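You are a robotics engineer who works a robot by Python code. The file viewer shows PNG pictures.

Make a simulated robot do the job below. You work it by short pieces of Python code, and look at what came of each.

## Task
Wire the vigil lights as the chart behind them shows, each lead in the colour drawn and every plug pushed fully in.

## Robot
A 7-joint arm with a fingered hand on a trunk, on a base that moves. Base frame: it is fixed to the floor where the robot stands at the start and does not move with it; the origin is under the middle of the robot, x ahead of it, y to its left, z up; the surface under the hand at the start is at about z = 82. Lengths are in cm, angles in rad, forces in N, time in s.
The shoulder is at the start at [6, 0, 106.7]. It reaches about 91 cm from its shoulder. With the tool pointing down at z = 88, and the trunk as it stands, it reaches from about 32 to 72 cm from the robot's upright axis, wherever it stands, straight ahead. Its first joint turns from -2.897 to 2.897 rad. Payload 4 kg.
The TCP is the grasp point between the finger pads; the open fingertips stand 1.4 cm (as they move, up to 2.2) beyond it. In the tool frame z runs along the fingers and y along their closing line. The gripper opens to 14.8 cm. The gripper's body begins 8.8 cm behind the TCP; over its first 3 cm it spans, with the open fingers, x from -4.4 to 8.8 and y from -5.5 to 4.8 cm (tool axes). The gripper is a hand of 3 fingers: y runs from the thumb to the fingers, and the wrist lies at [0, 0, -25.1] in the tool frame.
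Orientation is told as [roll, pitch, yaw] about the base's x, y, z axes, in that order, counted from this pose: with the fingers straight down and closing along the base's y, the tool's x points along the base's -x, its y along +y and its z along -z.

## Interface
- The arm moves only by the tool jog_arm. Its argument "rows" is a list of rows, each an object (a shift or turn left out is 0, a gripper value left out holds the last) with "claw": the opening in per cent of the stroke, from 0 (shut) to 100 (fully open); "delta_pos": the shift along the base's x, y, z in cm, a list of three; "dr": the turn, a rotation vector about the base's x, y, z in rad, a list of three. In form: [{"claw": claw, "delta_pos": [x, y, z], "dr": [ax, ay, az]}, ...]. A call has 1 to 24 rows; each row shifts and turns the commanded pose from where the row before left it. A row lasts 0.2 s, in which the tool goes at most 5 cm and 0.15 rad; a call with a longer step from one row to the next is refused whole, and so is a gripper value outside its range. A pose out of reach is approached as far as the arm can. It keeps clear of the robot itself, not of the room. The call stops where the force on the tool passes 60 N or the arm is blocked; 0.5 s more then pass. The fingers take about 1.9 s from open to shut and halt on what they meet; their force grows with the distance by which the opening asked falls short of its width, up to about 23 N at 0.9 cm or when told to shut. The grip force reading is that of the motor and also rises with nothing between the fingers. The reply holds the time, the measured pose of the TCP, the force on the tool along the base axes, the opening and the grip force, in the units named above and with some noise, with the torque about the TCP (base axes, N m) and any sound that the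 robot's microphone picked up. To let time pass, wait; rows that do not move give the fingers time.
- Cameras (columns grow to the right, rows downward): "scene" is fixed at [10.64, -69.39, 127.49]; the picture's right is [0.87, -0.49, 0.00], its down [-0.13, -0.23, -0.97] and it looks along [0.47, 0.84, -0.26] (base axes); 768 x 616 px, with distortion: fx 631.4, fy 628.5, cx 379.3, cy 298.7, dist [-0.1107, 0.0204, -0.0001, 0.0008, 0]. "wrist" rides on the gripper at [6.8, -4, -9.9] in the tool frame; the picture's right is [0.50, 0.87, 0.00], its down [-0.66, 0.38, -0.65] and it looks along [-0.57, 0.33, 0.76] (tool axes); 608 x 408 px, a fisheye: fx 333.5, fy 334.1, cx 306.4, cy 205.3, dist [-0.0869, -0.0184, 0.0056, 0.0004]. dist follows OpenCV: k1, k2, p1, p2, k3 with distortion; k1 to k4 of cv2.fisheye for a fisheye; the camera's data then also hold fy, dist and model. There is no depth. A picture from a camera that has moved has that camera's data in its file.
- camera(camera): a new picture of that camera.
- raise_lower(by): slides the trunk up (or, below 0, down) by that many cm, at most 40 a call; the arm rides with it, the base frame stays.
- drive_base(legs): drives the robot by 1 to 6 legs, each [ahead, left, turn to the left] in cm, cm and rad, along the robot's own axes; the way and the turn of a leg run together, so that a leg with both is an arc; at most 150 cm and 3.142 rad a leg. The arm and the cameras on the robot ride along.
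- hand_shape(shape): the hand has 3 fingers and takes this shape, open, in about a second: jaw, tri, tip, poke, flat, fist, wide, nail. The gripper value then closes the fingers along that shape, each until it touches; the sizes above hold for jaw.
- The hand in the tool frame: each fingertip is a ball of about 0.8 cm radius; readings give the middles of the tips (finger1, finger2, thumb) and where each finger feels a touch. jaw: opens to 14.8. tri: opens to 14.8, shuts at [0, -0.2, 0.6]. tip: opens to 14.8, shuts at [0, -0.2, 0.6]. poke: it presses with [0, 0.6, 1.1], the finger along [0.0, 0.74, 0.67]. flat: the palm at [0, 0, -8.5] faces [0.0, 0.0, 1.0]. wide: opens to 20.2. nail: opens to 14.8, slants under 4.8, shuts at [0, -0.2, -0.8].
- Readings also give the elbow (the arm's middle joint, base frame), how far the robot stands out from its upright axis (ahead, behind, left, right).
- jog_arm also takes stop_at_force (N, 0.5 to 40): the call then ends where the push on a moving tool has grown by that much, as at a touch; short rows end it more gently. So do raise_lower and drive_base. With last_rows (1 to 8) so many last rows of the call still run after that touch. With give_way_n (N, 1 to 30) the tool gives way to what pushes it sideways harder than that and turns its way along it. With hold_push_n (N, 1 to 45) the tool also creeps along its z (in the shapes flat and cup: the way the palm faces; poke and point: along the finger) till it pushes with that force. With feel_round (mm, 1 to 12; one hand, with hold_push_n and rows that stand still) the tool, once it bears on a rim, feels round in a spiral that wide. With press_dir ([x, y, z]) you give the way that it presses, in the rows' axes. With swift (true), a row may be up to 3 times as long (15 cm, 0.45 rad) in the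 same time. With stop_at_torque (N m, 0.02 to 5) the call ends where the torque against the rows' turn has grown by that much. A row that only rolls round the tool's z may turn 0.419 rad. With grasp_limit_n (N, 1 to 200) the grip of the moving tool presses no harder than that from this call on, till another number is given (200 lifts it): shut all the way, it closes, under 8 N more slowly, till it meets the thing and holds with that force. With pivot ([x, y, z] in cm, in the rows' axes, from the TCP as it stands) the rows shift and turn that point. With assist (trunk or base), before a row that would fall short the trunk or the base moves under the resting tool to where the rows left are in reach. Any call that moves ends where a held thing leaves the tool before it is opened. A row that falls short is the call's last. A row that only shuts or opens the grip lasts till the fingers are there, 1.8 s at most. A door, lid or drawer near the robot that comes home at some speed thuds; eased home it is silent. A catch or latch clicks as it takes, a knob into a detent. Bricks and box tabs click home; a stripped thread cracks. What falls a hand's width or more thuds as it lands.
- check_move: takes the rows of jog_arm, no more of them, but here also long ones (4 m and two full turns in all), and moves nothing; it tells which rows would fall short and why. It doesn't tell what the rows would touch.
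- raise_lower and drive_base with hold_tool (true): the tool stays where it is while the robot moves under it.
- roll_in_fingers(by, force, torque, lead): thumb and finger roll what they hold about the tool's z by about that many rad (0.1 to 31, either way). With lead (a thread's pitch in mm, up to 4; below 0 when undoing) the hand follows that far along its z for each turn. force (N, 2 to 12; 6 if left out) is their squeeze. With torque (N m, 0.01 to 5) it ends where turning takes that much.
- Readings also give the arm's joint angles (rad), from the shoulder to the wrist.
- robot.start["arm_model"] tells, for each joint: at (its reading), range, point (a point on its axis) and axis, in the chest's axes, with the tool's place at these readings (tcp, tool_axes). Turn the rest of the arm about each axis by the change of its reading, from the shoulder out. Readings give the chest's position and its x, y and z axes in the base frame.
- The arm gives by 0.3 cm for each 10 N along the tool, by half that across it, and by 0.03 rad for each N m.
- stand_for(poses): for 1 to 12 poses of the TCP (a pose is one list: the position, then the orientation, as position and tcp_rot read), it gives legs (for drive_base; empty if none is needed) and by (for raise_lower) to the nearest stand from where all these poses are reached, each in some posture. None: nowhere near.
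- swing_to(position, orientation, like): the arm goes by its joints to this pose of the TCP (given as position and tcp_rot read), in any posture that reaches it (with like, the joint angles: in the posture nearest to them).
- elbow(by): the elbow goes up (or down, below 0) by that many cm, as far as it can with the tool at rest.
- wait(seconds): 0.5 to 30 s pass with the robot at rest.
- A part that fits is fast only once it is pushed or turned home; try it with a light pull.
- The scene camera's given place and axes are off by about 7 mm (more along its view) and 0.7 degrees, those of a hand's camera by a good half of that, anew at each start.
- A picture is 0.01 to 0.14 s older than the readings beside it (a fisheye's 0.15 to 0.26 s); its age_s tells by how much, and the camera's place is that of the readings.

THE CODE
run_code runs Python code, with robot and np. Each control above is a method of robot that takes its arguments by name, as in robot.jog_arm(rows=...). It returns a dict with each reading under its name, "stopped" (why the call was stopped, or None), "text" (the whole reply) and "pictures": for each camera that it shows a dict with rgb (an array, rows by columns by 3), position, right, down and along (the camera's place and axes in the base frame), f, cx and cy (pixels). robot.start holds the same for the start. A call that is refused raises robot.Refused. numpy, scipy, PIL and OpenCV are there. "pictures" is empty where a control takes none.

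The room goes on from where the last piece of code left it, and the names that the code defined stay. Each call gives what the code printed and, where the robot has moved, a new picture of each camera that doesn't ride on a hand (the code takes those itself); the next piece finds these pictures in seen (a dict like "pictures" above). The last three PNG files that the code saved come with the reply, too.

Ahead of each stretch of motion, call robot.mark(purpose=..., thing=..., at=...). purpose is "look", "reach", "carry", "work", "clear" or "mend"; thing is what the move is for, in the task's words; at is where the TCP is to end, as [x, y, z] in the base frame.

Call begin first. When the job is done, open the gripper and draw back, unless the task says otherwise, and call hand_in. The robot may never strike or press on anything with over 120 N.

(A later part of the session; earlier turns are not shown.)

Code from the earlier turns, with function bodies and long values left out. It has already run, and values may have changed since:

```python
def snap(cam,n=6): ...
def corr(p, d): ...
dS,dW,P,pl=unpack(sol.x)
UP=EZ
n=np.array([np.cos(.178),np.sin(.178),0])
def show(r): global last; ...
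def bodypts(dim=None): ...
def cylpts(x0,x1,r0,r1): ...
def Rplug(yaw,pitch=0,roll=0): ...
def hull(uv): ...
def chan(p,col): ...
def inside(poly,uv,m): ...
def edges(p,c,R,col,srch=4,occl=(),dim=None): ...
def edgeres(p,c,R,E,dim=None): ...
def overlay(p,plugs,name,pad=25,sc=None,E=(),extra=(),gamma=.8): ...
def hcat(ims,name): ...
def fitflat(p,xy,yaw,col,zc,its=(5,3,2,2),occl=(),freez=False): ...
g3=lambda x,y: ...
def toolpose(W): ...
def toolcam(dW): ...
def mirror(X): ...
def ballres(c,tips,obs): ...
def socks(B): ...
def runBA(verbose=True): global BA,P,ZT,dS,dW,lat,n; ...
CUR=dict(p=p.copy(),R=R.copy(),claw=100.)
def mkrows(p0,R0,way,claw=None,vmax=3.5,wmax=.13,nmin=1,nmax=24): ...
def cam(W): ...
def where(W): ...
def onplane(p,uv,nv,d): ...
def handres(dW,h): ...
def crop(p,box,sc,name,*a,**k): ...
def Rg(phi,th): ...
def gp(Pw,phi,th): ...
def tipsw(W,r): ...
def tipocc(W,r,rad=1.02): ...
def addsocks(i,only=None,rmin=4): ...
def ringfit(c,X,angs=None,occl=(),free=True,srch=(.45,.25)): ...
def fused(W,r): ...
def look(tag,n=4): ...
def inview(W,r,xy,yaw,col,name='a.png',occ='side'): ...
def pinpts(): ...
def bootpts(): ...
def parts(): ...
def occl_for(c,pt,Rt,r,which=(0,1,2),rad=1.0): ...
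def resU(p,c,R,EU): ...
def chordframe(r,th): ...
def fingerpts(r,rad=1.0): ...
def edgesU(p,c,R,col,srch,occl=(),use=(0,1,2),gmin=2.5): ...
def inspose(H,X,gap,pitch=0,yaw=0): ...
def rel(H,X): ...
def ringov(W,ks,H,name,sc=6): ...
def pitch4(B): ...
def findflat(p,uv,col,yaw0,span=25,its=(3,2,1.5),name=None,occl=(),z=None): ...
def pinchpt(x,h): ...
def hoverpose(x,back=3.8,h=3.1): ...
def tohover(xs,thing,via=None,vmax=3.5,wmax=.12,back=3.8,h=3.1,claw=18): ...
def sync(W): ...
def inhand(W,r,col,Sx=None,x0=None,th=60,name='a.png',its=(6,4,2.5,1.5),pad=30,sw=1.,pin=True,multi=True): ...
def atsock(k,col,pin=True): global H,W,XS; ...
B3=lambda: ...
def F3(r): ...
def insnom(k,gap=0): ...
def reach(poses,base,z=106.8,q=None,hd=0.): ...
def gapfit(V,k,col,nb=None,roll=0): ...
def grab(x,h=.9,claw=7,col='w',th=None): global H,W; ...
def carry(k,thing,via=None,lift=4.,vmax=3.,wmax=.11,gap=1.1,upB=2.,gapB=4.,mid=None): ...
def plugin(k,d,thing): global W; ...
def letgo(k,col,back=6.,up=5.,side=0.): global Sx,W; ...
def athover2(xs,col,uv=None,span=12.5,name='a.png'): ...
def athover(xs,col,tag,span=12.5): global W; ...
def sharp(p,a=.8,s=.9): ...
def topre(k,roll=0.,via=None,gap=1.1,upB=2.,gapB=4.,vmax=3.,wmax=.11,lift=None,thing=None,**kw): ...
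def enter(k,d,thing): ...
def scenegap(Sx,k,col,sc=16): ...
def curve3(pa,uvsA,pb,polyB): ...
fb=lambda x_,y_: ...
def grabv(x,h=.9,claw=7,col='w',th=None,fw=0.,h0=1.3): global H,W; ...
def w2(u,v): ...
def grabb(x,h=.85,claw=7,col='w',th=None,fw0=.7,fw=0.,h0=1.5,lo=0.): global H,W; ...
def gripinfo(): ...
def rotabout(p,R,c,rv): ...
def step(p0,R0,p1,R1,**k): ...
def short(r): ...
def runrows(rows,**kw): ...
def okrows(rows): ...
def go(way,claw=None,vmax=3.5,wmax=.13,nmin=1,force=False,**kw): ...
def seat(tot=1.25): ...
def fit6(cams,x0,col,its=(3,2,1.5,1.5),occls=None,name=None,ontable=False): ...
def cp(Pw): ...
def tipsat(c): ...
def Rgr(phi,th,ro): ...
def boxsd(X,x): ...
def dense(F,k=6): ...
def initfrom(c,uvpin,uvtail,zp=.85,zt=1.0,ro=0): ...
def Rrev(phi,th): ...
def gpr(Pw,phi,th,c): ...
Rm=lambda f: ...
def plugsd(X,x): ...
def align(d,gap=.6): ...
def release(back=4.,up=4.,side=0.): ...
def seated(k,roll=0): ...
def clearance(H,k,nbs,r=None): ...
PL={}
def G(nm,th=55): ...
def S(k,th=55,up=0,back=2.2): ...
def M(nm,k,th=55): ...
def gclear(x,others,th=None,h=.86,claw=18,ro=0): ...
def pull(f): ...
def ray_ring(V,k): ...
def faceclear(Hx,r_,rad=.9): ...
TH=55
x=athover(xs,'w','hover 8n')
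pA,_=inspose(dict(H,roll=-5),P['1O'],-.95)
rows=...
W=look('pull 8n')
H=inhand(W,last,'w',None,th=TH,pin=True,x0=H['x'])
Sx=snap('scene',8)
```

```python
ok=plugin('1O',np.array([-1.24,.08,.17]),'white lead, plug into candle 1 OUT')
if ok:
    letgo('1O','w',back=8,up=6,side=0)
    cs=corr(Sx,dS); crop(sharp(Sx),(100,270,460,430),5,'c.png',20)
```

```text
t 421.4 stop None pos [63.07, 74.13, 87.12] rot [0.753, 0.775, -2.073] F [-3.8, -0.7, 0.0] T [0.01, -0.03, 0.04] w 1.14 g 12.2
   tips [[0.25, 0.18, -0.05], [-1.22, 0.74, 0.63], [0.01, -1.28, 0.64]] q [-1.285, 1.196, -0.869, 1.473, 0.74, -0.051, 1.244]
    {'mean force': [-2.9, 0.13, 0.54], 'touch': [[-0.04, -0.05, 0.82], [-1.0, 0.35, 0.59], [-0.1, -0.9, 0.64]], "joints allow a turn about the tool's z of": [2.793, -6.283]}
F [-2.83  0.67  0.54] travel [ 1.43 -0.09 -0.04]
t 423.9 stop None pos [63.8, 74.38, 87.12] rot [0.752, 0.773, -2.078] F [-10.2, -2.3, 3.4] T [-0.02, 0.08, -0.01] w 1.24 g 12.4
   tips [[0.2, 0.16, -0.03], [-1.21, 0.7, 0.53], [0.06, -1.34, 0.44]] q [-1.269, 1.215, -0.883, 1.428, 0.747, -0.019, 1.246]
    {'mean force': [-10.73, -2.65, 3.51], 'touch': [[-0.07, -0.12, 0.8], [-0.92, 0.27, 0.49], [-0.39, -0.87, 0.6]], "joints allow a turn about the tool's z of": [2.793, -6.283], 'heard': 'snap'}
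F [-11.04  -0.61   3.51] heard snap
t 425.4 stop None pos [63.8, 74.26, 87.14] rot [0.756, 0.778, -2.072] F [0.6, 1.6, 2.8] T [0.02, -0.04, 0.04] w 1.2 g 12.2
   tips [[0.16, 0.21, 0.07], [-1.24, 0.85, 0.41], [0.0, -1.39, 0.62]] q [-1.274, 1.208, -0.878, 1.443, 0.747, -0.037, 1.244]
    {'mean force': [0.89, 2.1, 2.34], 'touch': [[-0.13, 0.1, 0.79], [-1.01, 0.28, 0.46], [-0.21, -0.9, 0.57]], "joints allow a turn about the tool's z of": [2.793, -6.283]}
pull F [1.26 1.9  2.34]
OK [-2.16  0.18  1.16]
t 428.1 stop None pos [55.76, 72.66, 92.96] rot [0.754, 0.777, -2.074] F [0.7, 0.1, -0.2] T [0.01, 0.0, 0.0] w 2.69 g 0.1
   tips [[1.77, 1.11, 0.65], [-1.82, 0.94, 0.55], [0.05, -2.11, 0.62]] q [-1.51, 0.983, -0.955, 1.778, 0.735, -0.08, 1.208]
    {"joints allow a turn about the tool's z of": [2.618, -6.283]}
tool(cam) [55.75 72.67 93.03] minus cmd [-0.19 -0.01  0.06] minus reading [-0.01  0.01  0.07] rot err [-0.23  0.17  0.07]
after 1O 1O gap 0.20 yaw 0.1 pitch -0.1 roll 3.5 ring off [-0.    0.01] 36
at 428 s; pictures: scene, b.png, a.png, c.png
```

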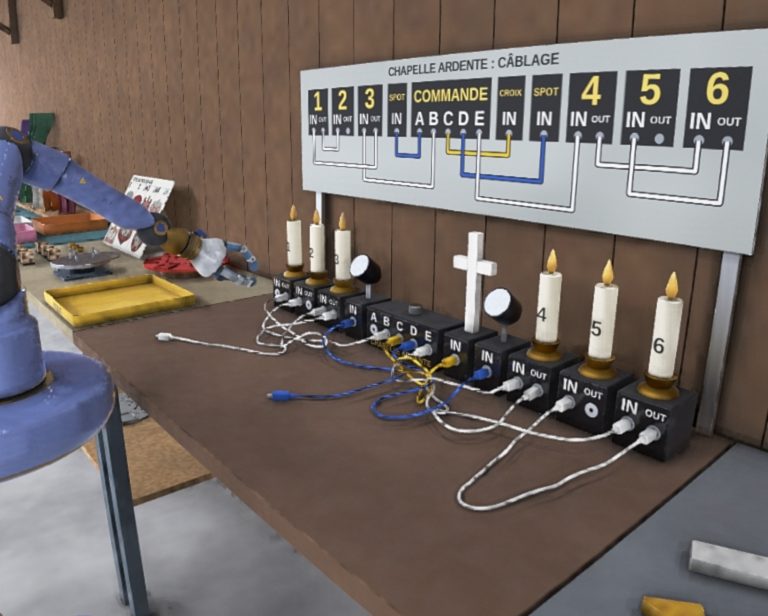

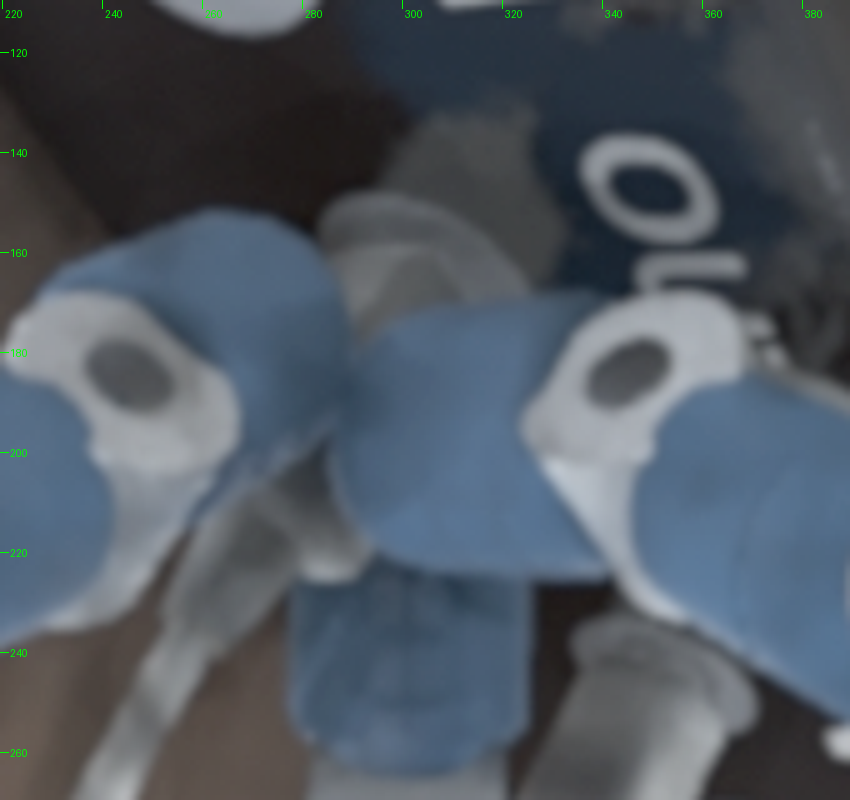

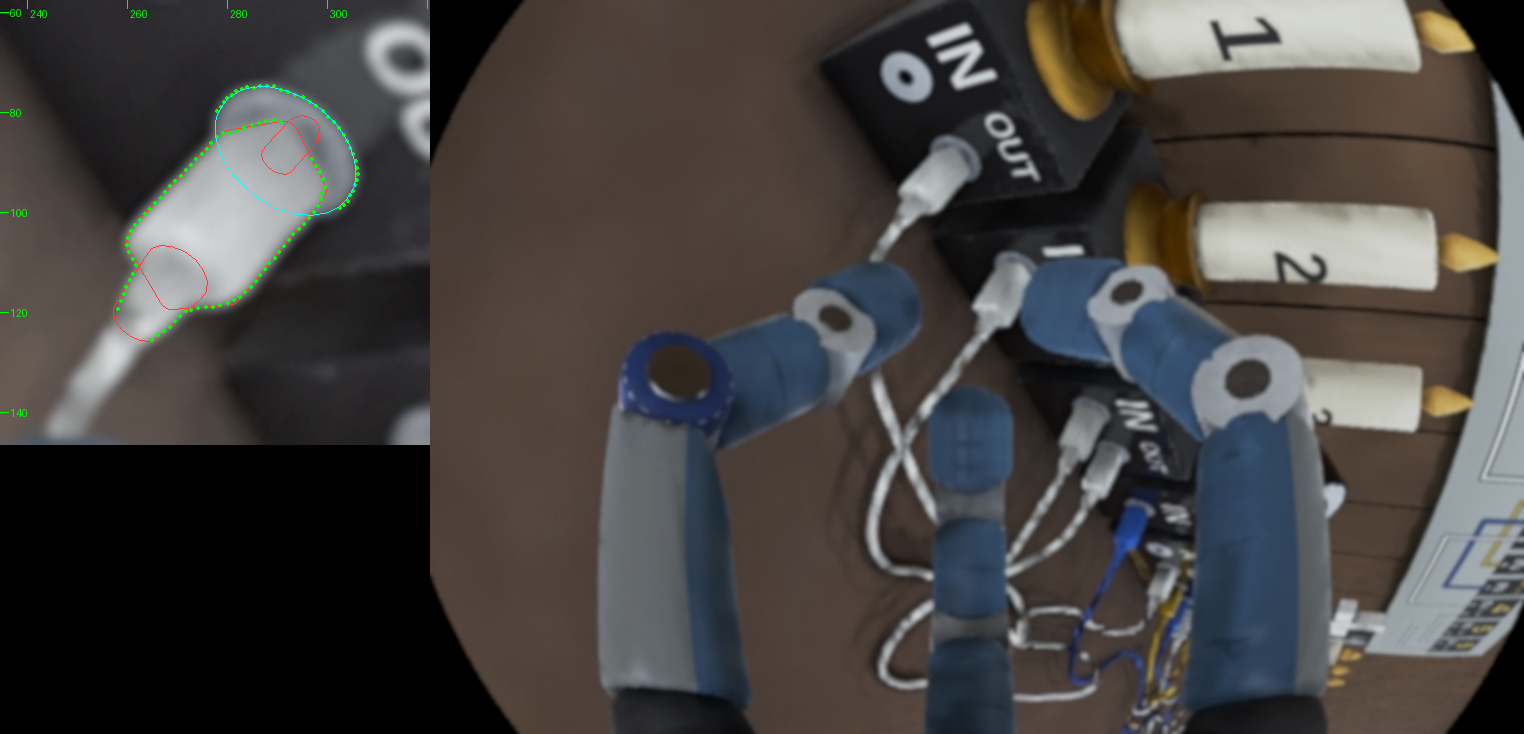

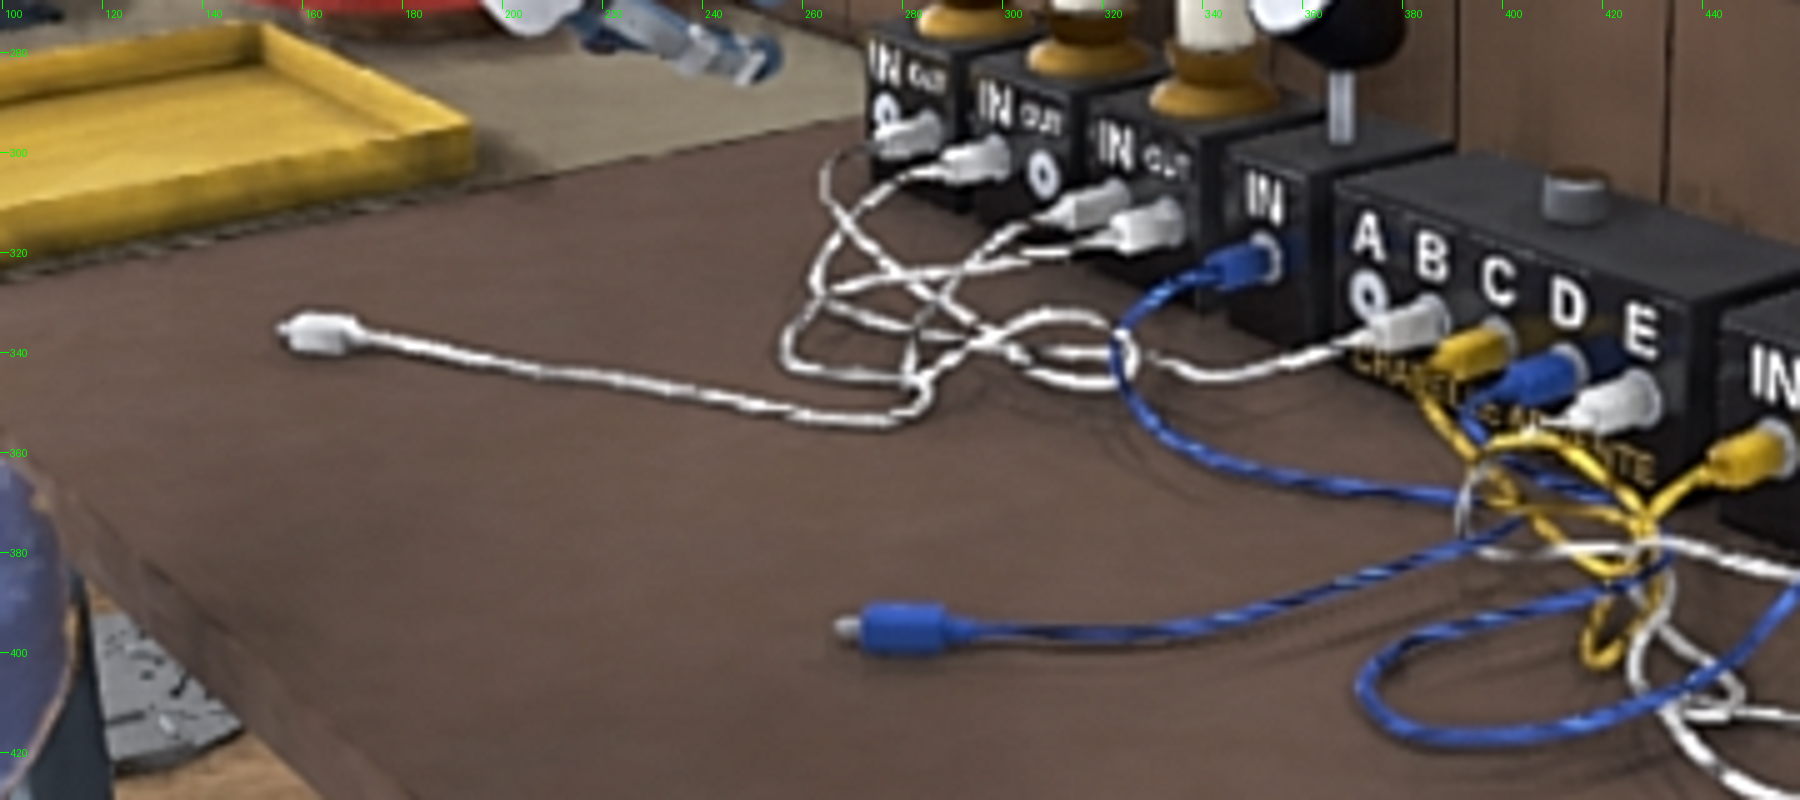

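```python
xs,im=findflat(cs,(164,336),'w',141,span=12.5,its=(2,1.5,1)); xs=xs+np.array([0,.05,0])
TH=55
pH,RH=hoverpose(xs,2.8,3.7); g_=gp(pinchpt(xs,.88),xs[2],TH); s_=(gp(P['1I']-n*2.0,10.69,TH)[0],Rgr(10.69,TH+3,-14))
way=[gp([46,68,93],70,TH),(pH,RH),g_,gp([44,71,87.5],110,TH),gp([55,81.5,88],78,TH),s_]
rows=[];p0,R0=CUR['p'],CUR['R']
for p1,R1 in way: rows.append(step(p0,R0,p1,R1)); p0,R0=p1,R1
t=robot.check_move(rows=rows)['text']; print(t)
if t.startswith('every row'):
    r=tohover(xs,'white lead from candle 3 OUT, free plug',via=[gp([46,68,93],70,TH)],h=3.7,back=2.8)
    x=athover(xs,'w','hover 7n')
```

```text
plug [ 34.44  67.1  140.44] score 41/47 rms 0.24
every row is in reach
fingertips at the last pose, as now bent (base frame): [[64.8, 78.7, 88.5], [63.6, 76.1, 86.3], [63.0, 79.6, 85.5]]
t 432.7 stop None pos [36.91, 65.07, 86.72] rot [0.617, 0.788, 0.092] F [-0.3, -1.6, 0.3] T [0.01, 0.01, -0.02] w 2.69 g 0.1
   tips [[1.77, 1.11, 0.65], [-1.82, 0.94, 0.55], [0.05, -2.11, 0.62]] q [-0.382, 0.934, -0.072, 1.513, -2.307, -1.428, 1.611]
    {"joints allow a turn about the tool's z of": [1.571, -4.887]}
tool(cam) [36.91 65.02 86.7 ] minus cmd [-0.14  0.02 -0.03] minus reading [-0.   -0.05 -0.02] rot err [-0.07 -0.12 -0.22]
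plug [ 34.36  67.17 133.22] score 40/53 rms 0.37
at 433 s; pictures: scene, a.png
```

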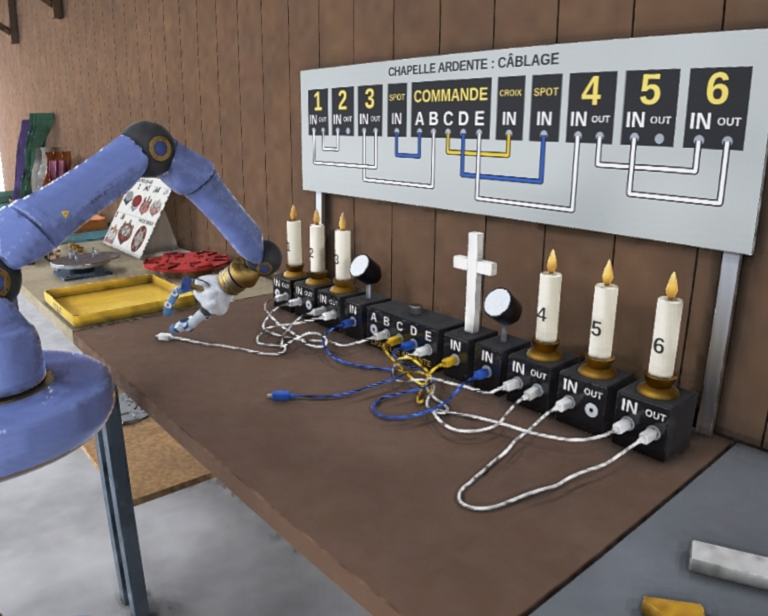

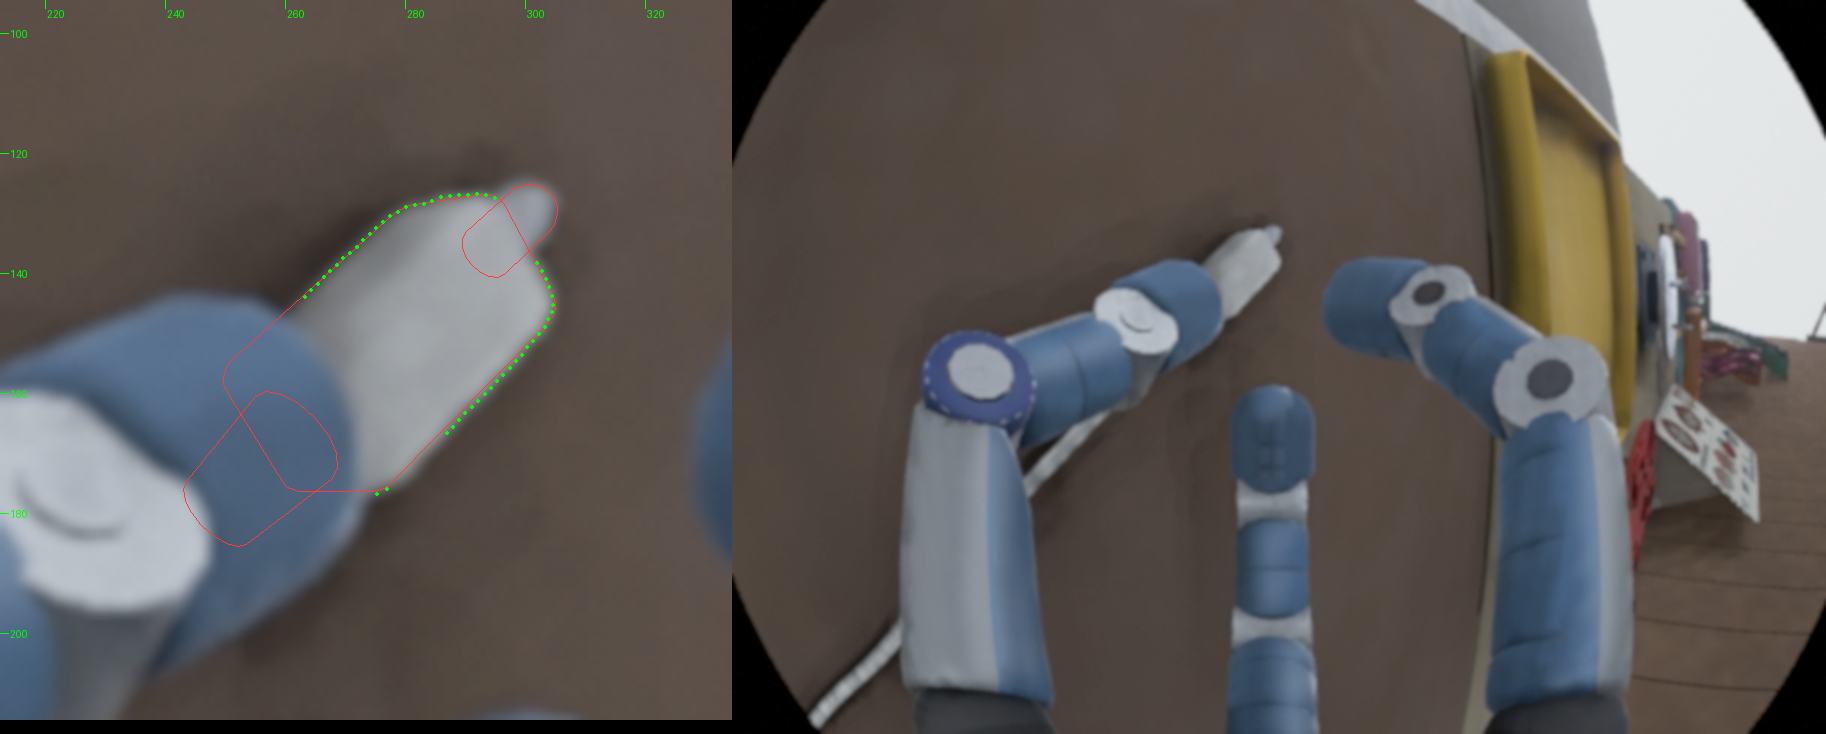

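```python
x=np.array([34.38,67.16,135.])
r=grabv(x,h=.88,claw=4.0,col='w',fw=-.05); gripinfo()
H=inhand(W,last,'w',None,th=TH,pin=True,x0=H['x'])
for ro in (-10,-15): print(clearance(dict(H,roll=ro),'1I',['1O']))
```

```text
t 435.8 stop None pos [34.95, 66.81, 84.02] rot [0.615, 0.788, -0.001] F [0.3, -0.2, 0.5] T [-0.01, 0.0, 0.0] w 1.46 g 8.8
   tips [[0.42, 0.32, 0.17], [-1.17, 0.8, 0.44], [-0.03, -1.52, 0.5]] q [-0.4, 0.937, -0.052, 1.635, -2.21, -1.29, 1.571]
    {'mean force': [-0.08, -0.24, 0.57], 'touch': [[0.01, 0.46, 0.91], [-0.9, 0.33, 0.54], [-0.35, -0.94, 0.46]], "joints allow a turn about the tool's z of": [1.571, -4.887]}
tool(cam) [34.9  66.73 83.95] minus cmd [0.07 0.01 0.04] minus reading [-0.05 -0.08 -0.07] rot err [-0.12  0.05  0.09]
inhand [ 0.78  0.   -0.3   0.66 -2.21 -0.15] sd [0.05 0.04 0.07 1.52 2.98 2.31] n [[33, 28]] score 55 rms 0.17
[34.34 67.26  0.83] [136.71   2.36  -3.93]
plug [34.34 67.26  0.83] [136.71   2.36  -3.93]
   f1 tip in plug [-0.39 -0.17  1.45] touch [ 0.07 -0.46  0.79]
   f2 tip in plug [-0.81 -1.29  0.26] touch [-0.71 -0.75  0.25]
   th tip in plug [-0.78  1.3   0.27] touch [-0.82  0.64  0.26]
inhand [ 0.77  0.01 -0.29  1.57 -1.06 -0.59] sd [0.04 0.03 0.06 0.91 1.32 2.36] n [[34, 28, 20]] score 70 rms 0.22
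[[np.float64(0.41), 'face 0.63'], [np.float64(0.21), 'face -0.40']]
[[np.float64(0.54), 'face 0.63'], [np.float64(0.26), 'face -0.40']]
at 436 s; pictures: scene, a.png
```

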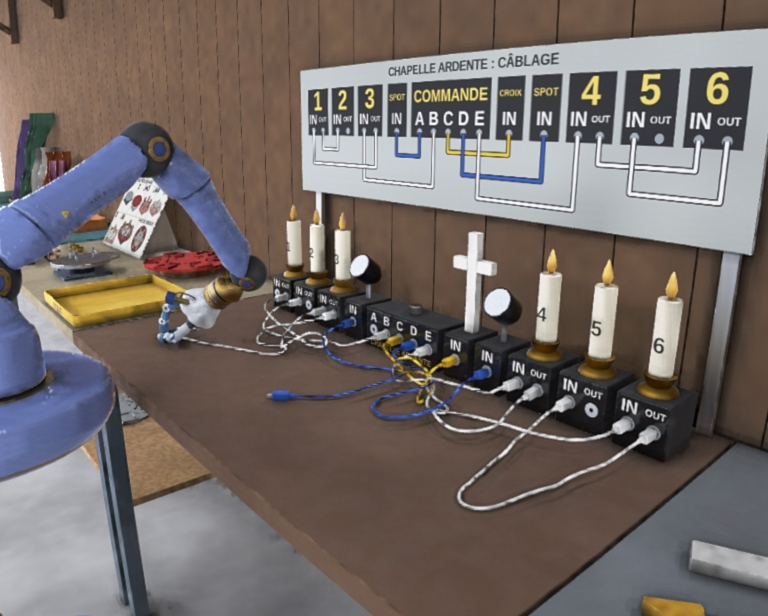

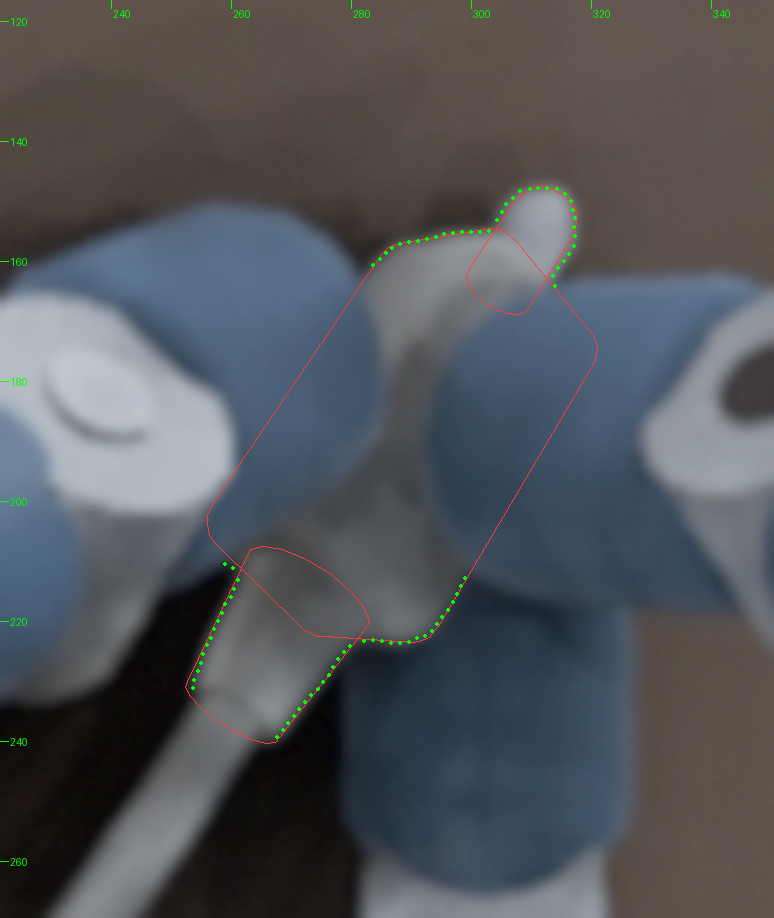

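```python
r=topre('1I',roll=-9,lift=2.6,thing='white lead from candle 3 OUT, plug to candle 1 IN',via=[gp([43,73,87],112,TH),gp([54.5,80.3,88],72,TH)],upB=1.2,gapB=3.4,vmax=2.4,wmax=.12)
d=atsock('1I','w'); gripinfo()
Sx=snap('scene',8); crop(sharp(Sx),(130,270,400,400),6,'b.png',20)
```

```text
t 441.1 stop None pos [61.21, 77.95, 87.14] rot [0.789, 0.692, -2.094] F [-0.5, -0.2, -0.5] T [-0.04, -0.01, -0.01] w 1.36 g 12.0
   tips [[0.18, 0.25, 0.05], [-1.25, 0.75, 0.52], [0.09, -1.43, 0.43]] q [-1.405, 1.34, -1.059, 1.318, 0.419, 0.227, 1.724]
    {'touch': [[-0.33, -0.11, 0.56], [-0.87, 0.37, 0.48], [-0.28, -0.99, 0.43]], "joints allow a turn about the tool's z of": [1.745, -5.934]}
tool(cam) [61.21 77.88 87.07] minus cmd [ 0.16  0.01 -0.01] minus reading [-0.   -0.07 -0.07] rot err [ 0.09 -0.22  0.16]
inhand [ 0.72 -0.01 -0.46  0.39 -5.53 -1.75] sd [0.04 0.04 0.06 1.1  1.28 2.97] n [[27, 25, 17]] score 50 rms 0.33
ring off [ 0.02 -0.03] R 1.124 rms 0.011
tip rel (in,left,up) [-0.97 -0.13 -0.29] yaw err -1.7 pitch -3.8 roll -8.2
plug [61.99 77.82  3.83] [ 8.98  3.76 -8.23]
   f1 tip in plug [-0.66 -0.11  1.43] touch [-0.52 -0.07  0.64]
   f2 tip in plug [-0.77 -1.27  0.35] touch [-0.72 -0.75  0.49]
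   th tip in plug [-0.75  1.29  0.43] touch [-0.81  0.72  0.35]
at 446 s; pictures: scene, a.png, b.png
```

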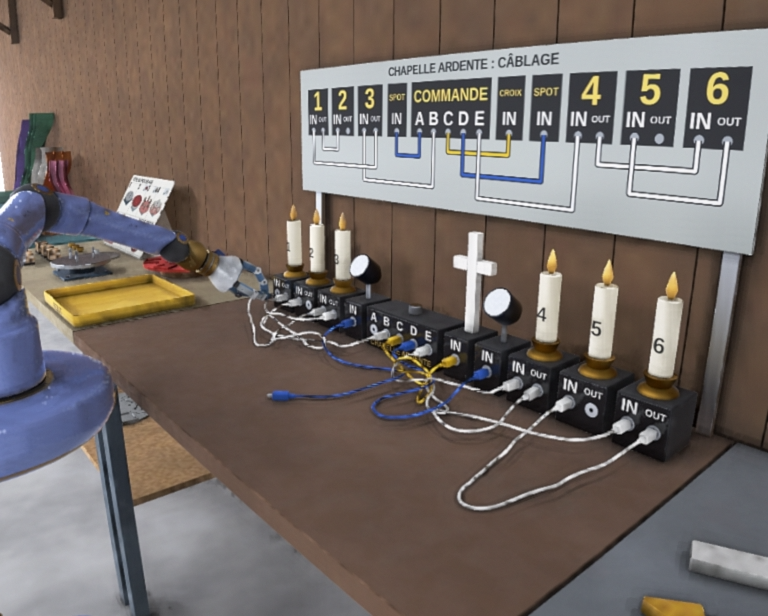

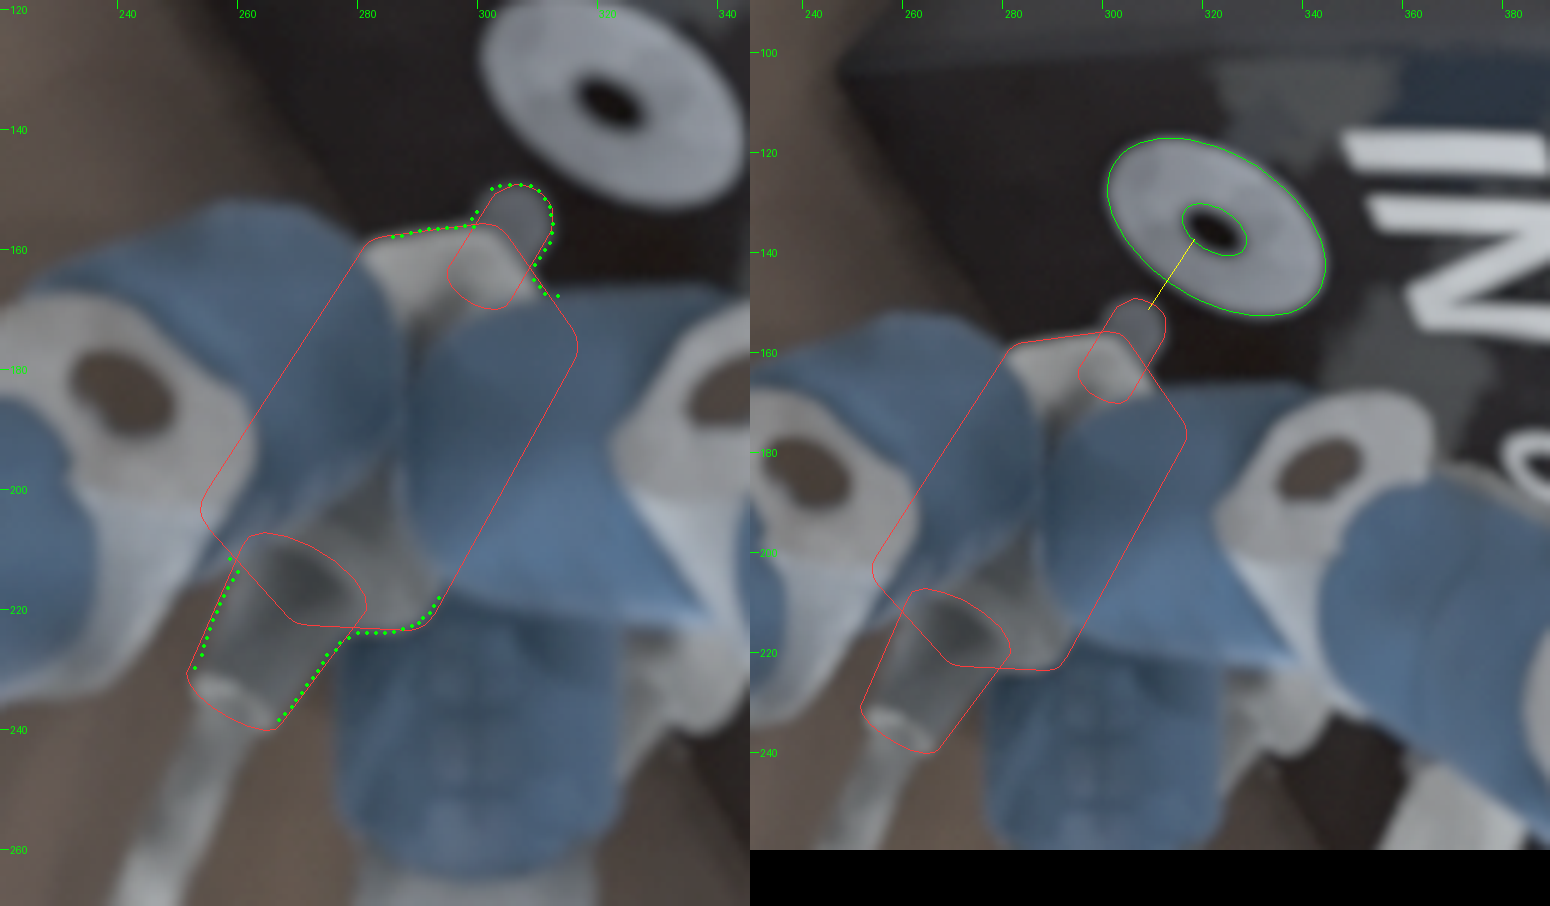

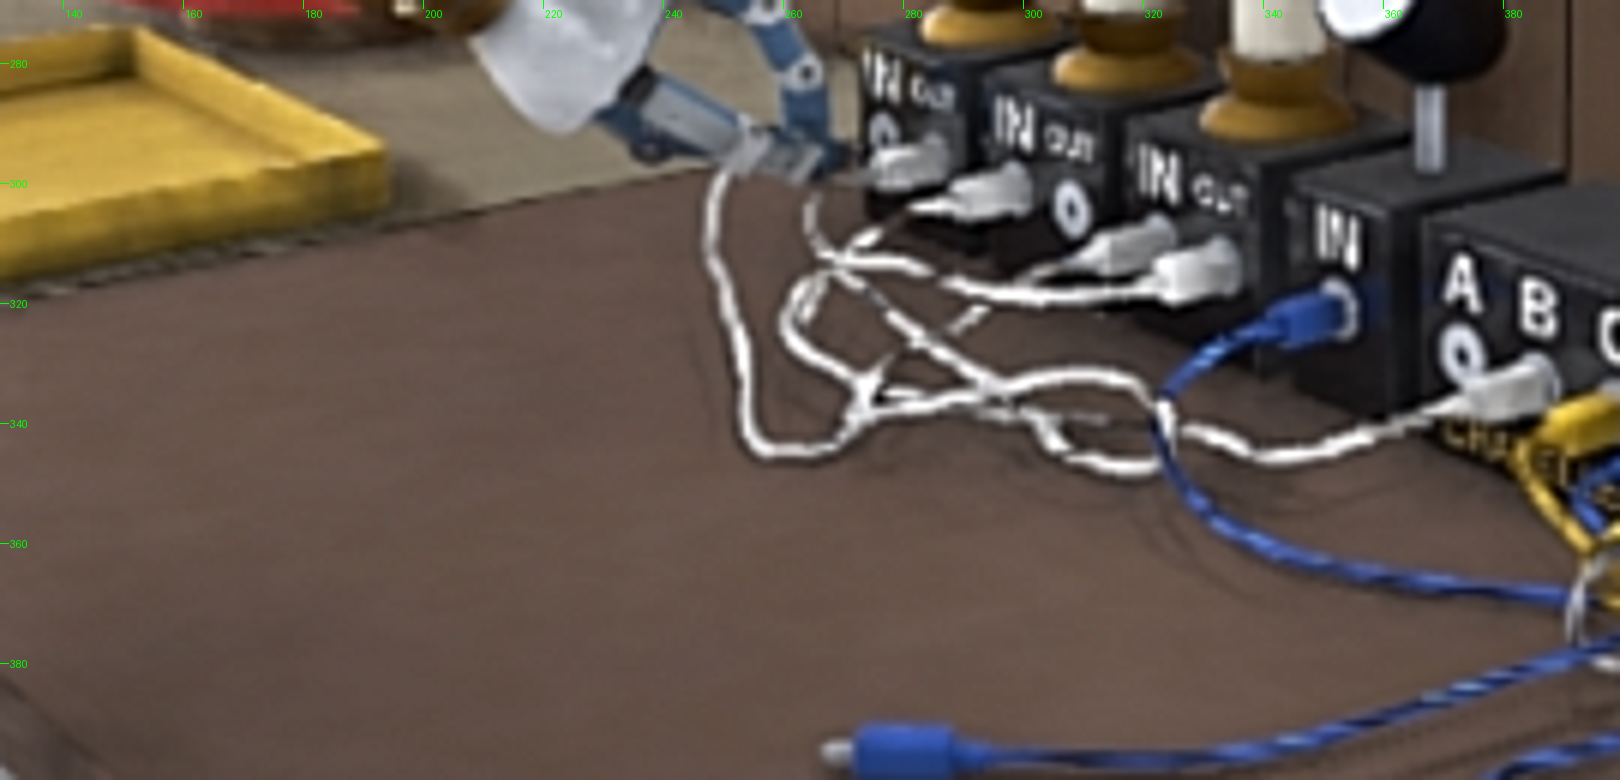

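```python
d0=d.copy(); d=atsock('1I','w')
if np.linalg.norm(d-d0)<.25:
    ok=plugin('1I',d+np.array([-.03,.02,.03]),'white lead, plug into candle 1 IN')
    if ok:
        letgo('1I','w',back=9,up=9,side=0)
        cs=corr(Sx,dS); crop(sharp(Sx),(200,270,460,430),7,'c.png',20)
```

```text
tool(cam) [61.2  77.88 87.07] minus cmd [ 0.16  0.01 -0.01] minus reading [-0.01 -0.07 -0.07] rot err [ 0.09 -0.22  0.17]
inhand [ 0.74 -0.   -0.5   1.7  -4.24 -2.8 ] sd [0.05 0.05 0.06 1.2  1.5  3.34] n [[28, 25, 20]] score 53 rms 0.35
ring off [ 0.02 -0.02] R 1.124 rms 0.011
tip rel (in,left,up) [-0.94 -0.06 -0.28] yaw err -0.2 pitch -2.6 roll -9.3
t 450.6 stop None pos [62.33, 78.2, 87.26] rot [0.807, 0.708, -2.08] F [-2.1, -0.5, 0.1] T [-0.01, -0.02, 0.0] w 1.42 g 11.2
   tips [[0.18, 0.25, 0.05], [-1.09, 0.63, 0.48], [0.09, -1.43, 0.43]] q [-1.382, 1.367, -1.075, 1.272, 0.422, 0.232, 1.738]
    {'mean force': [-2.24, -0.36, -0.11], 'touch': [[-0.41, 0.1, 0.4], [-0.92, 0.3, 0.37], [-0.2, -1.04, 0.49]], "joints allow a turn about the tool's z of": [1.745, -5.934]}
F [-2.27  0.06 -0.11] travel [1.15 0.04 0.12]
t 452.9 stop None pos [63.25, 78.4, 87.24] rot [0.804, 0.704, -2.085] F [-12.4, -3.5, 0.1] T [-0.03, 0.07, 0.02] w 1.49 g 12.0
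   tips [[0.18, 0.25, 0.05], [-1.09, 0.7, 0.36], [0.09, -1.43, 0.43]] q [-1.351, 1.379, -1.075, 1.22, 0.422, 0.257, 1.737]
    {'mean force': [-12.22, -3.17, 0.99], 'touch': [[-0.42, -0.01, 0.44], [-0.9, 0.39, 0.43], [-0.22, -0.95, 0.56]], "joints allow a turn about the tool's z of": [1.745, -5.934], 'heard': 'snap'}
F [-12.6   -0.85   0.99] heard snap
t 454.0 stop None pos [62.99, 78.22, 87.16] rot [0.81, 0.709, -2.079] F [4.9, 0.9, -1.0] T [-0.02, -0.05, 0.06] w 1.48 g 12.0
   tips [[0.18, 0.25, 0.05], [-1.09, 0.65, 0.44], [0.09, -1.43, 0.43]] q [-1.367, 1.375, -1.079, 1.244, 0.424, 0.239, 1.738]
    {'mean force': [3.7, 0.78, -0.6], 'touch': [[-0.35, 0.09, 0.56], [-0.8, 0.32, 0.34], [-0.24, -0.95, 0.53]], "joints allow a turn about the tool's z of": [1.745, -5.934]}
pull F [ 3.78  0.08 -0.6 ]
OK [-2.22  0.17  1.18]
t 456.9 stop None pos [53.92, 76.42, 96.17] rot [0.807, 0.709, -2.08] F [-0.2, 0.1, -0.3] T [0.01, -0.02, 0.0] w 2.64 g 0.1
   tips [[1.88, 1.15, 0.61], [-1.8, 1.09, 0.46], [-0.01, -2.07, 0.65]] q [-1.662, 1.115, -1.166, 1.63, 0.38, 0.225, 1.67]
    {"joints allow a turn about the tool's z of": [1.92, -5.934]}
tool(cam) [53.88 76.52 96.21] minus cmd [ 0.09 -0.02 -0.04] minus reading [-0.04  0.1   0.04] rot err [0.22 0.11 0.09]
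after 1I 1I gap 0.19 yaw 1.4 pitch -0.5 roll -3.9 ring off [-0.11 -0.04] 32
at 457 s; pictures: scene, b.png, a.png, c.png
```

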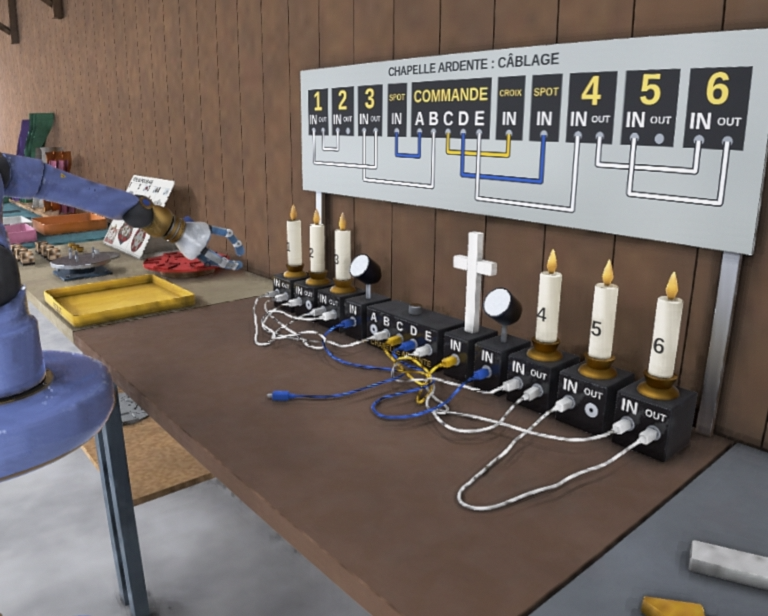

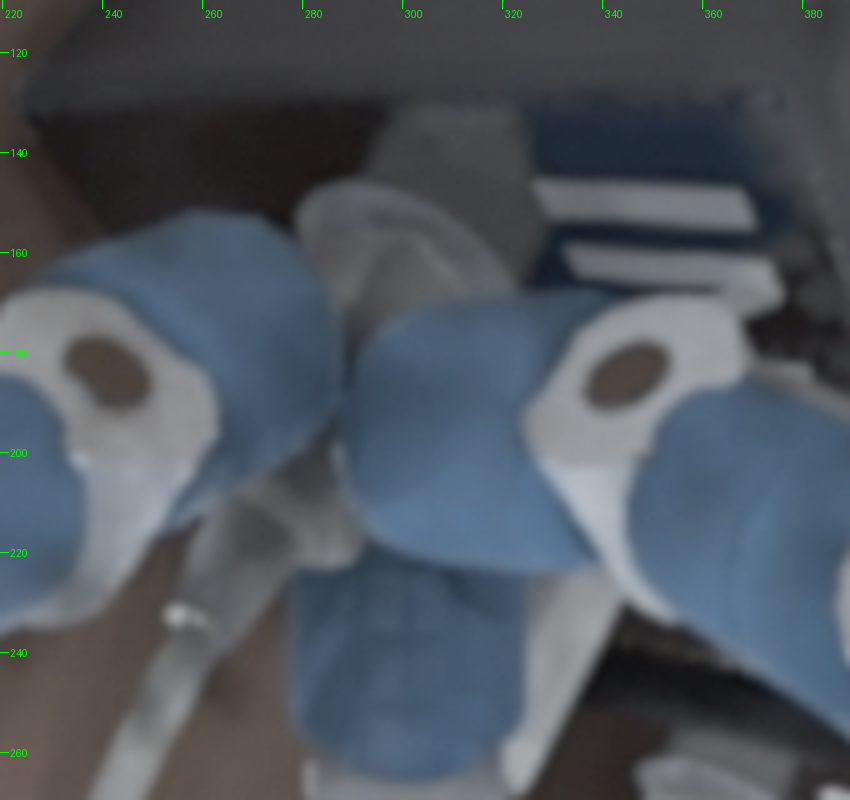

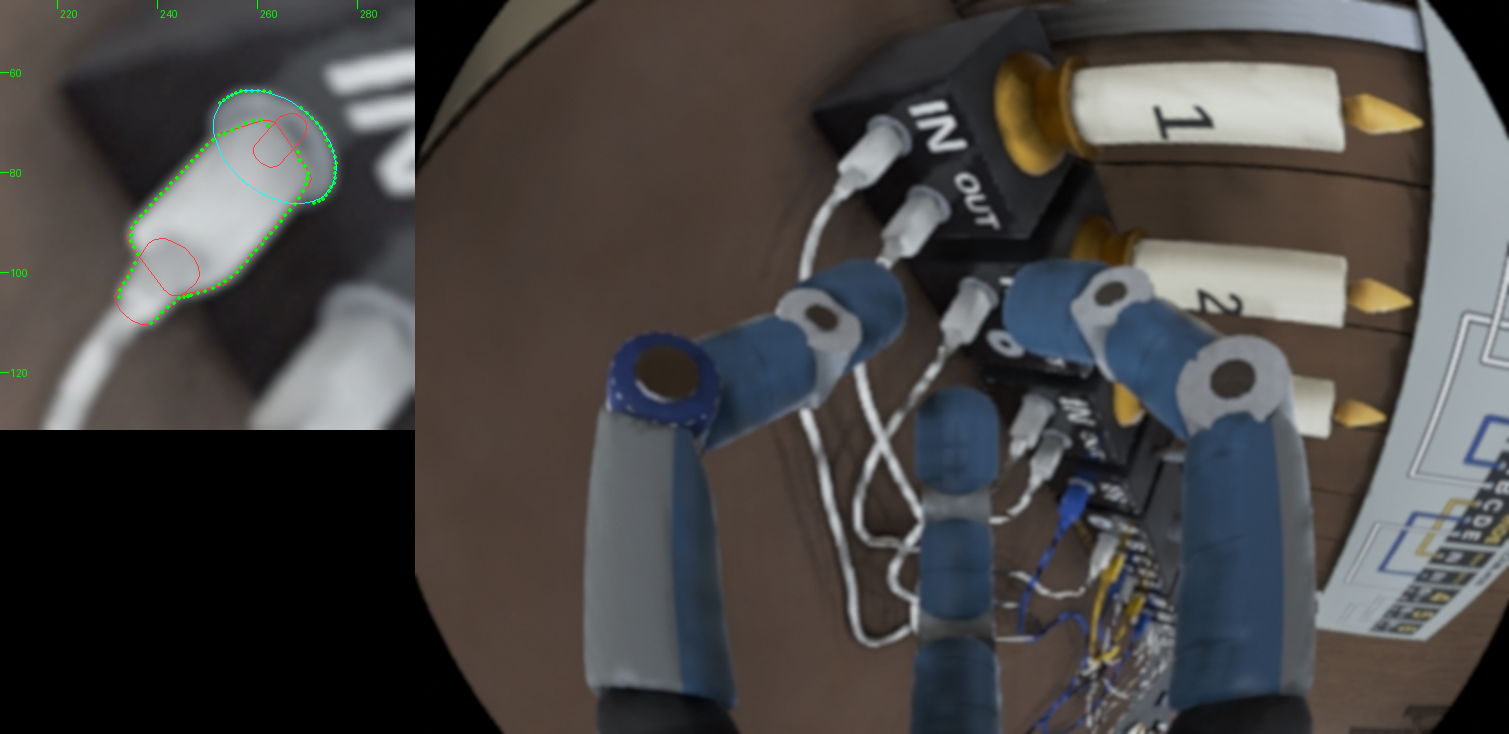

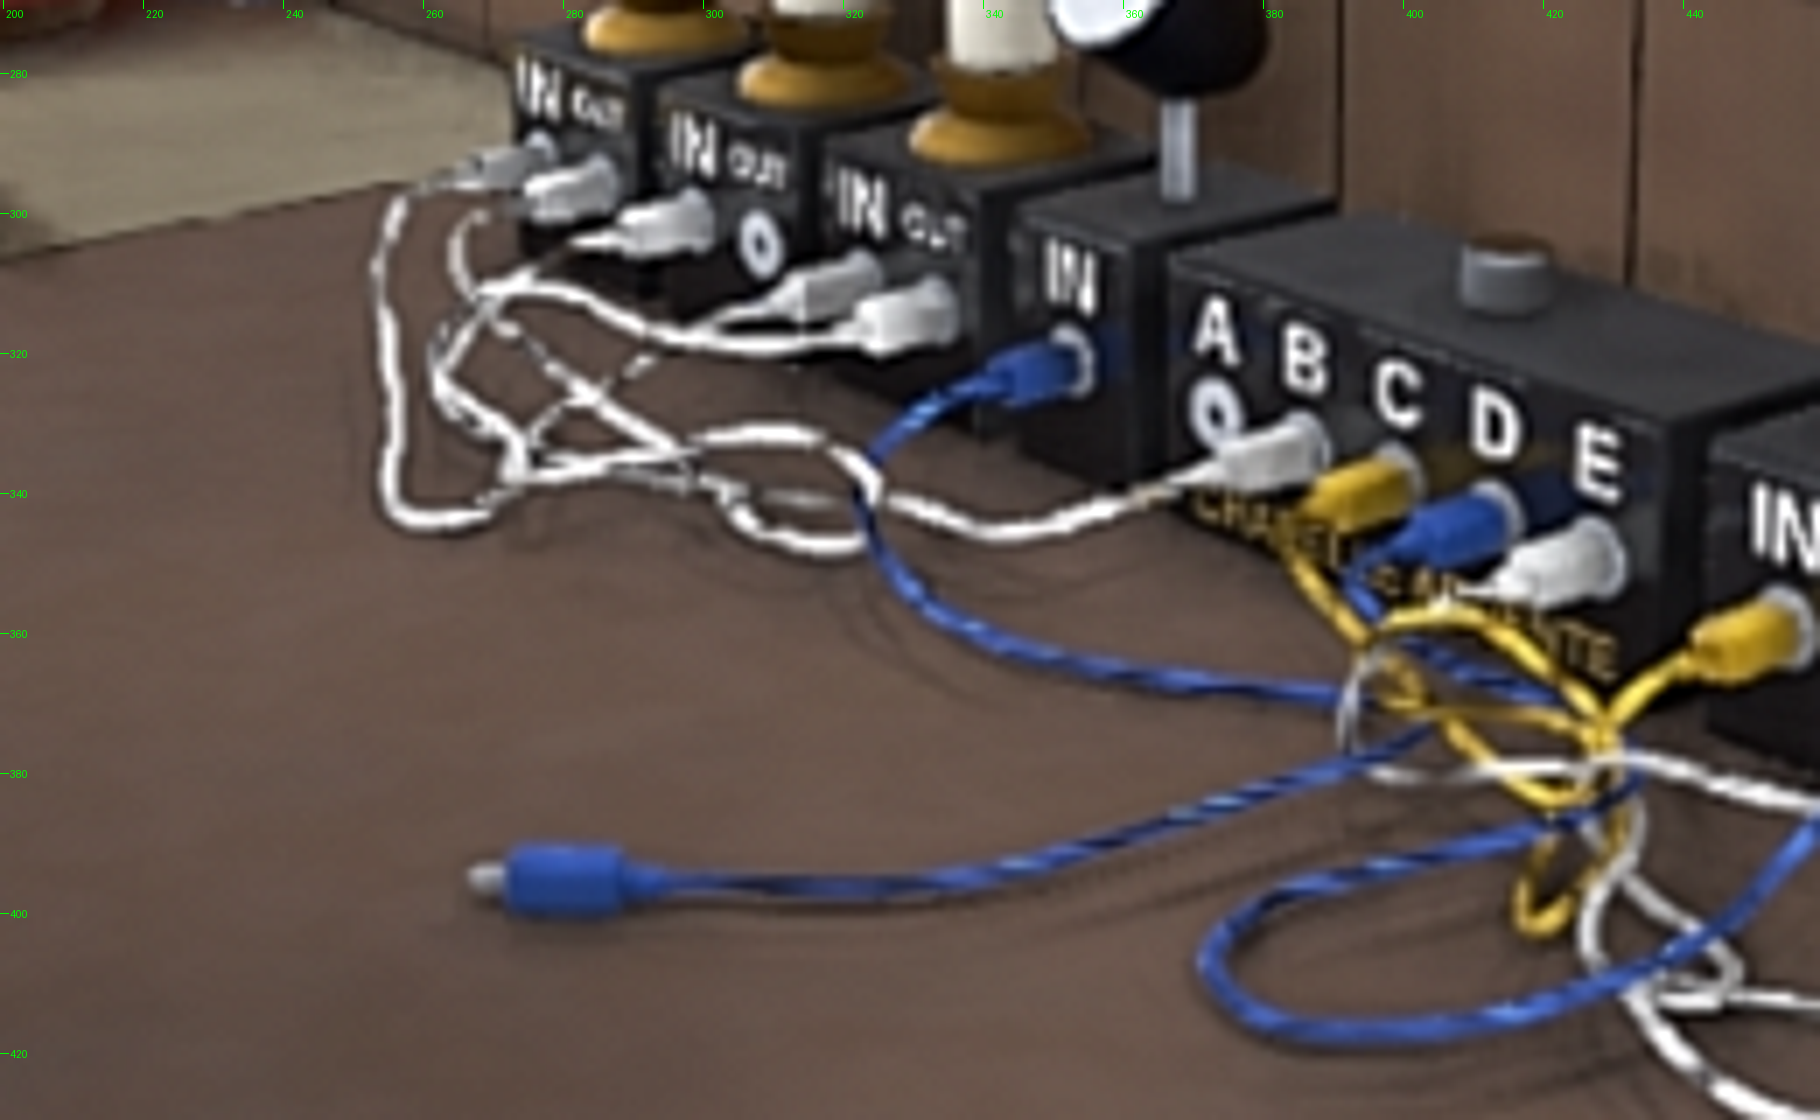

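```python
PL['b3'],im=findflat(cs,(280.5,395),'b',152,span=12.5,its=(2,1.5,1))
b0=np.array(last['chest position'][:2]); print(last['chest position'])
for s in (-12,-18,-24):
    b=b0+lat[:2]*s; print('s',s,b)
    for th in (52,):
        reach([('cur',(CUR['p']+lat*s,CUR['R'])),('m',gp([54,42,95],60,th)),('m',gp([50,29,92],120,th)),('b3',G('b3',th)),('m',gp([52,33,89],110,th)),('m',gp([60,41,90],60,th)),('A',S('A',th))],b,z=last['chest position'][2])
```

```text
plug [ 45.47  25.76 152.  ] score 55/64 rms 0.26
[-3.12, 34.73, 106.67]
s -12 [-0.89 22.94]
  cur   [-1.66  1.12 -1.16  1.63  0.38  0.22  1.67] 
  m     [-0.3   0.45 -0.29  2.09 -1.52 -0.83  1.88] 
  m     [ 0.    0.9  -0.32  1.36 -2.33 -1.71  1.56] 
  b3    [-0.04  1.14 -0.28  1.17 -2.65 -1.77  1.19] 
  m     [-0.03  0.91 -0.29  1.45 -2.19 -1.54  1.64] 
  m     [-0.21  0.68 -0.24  1.87 -1.51 -0.86  1.86] 
  A     [-0.63  0.86 -0.44  1.75 -0.29 -0.33  1.67] 
s -18 [ 0.22 17.04]
  cur   [-1.66  1.12 -1.16  1.63  0.38  0.22  1.67] 
  m     [-0.36  0.43 -0.18  2.11 -1.42 -0.7   1.87] 
  m     [-0.07  0.83 -0.25  1.47 -2.31 -1.6   1.62] 
  b3    [-0.11  1.09 -0.21  1.26 -2.63 -1.69  1.28] 
  m     [-0.1   0.86 -0.22  1.53 -2.17 -1.43  1.69] 
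  m     [-0.27  0.66 -0.14  1.89 -1.43 -0.73  1.85] 
  A     [-0.78  0.9  -0.49  1.7  -0.12 -0.26  1.62] 
s -24 [ 1.33 11.15]
  cur   [-1.66  1.12 -1.16  1.63  0.38  0.22  1.67] 
  m     [-0.4   0.44 -0.05  2.08 -1.3  -0.56  1.85] 
  m     [-0.11  0.79 -0.14  1.54 -2.3  -1.48  1.7 ] 
  b3    [-0.16  1.06 -0.11  1.31 -2.62 -1.62  1.38] 
  m     [-0.14  0.82 -0.11  1.59 -2.16 -1.31  1.76] 
  m     [-0.3   0.66 -0.01  1.89 -1.34 -0.59  1.82] 
  A     [-0.92  0.95 -0.56  1.62  0.04 -0.17  1.59]
at 457 s; pictures: none, as the robot has not moved
```

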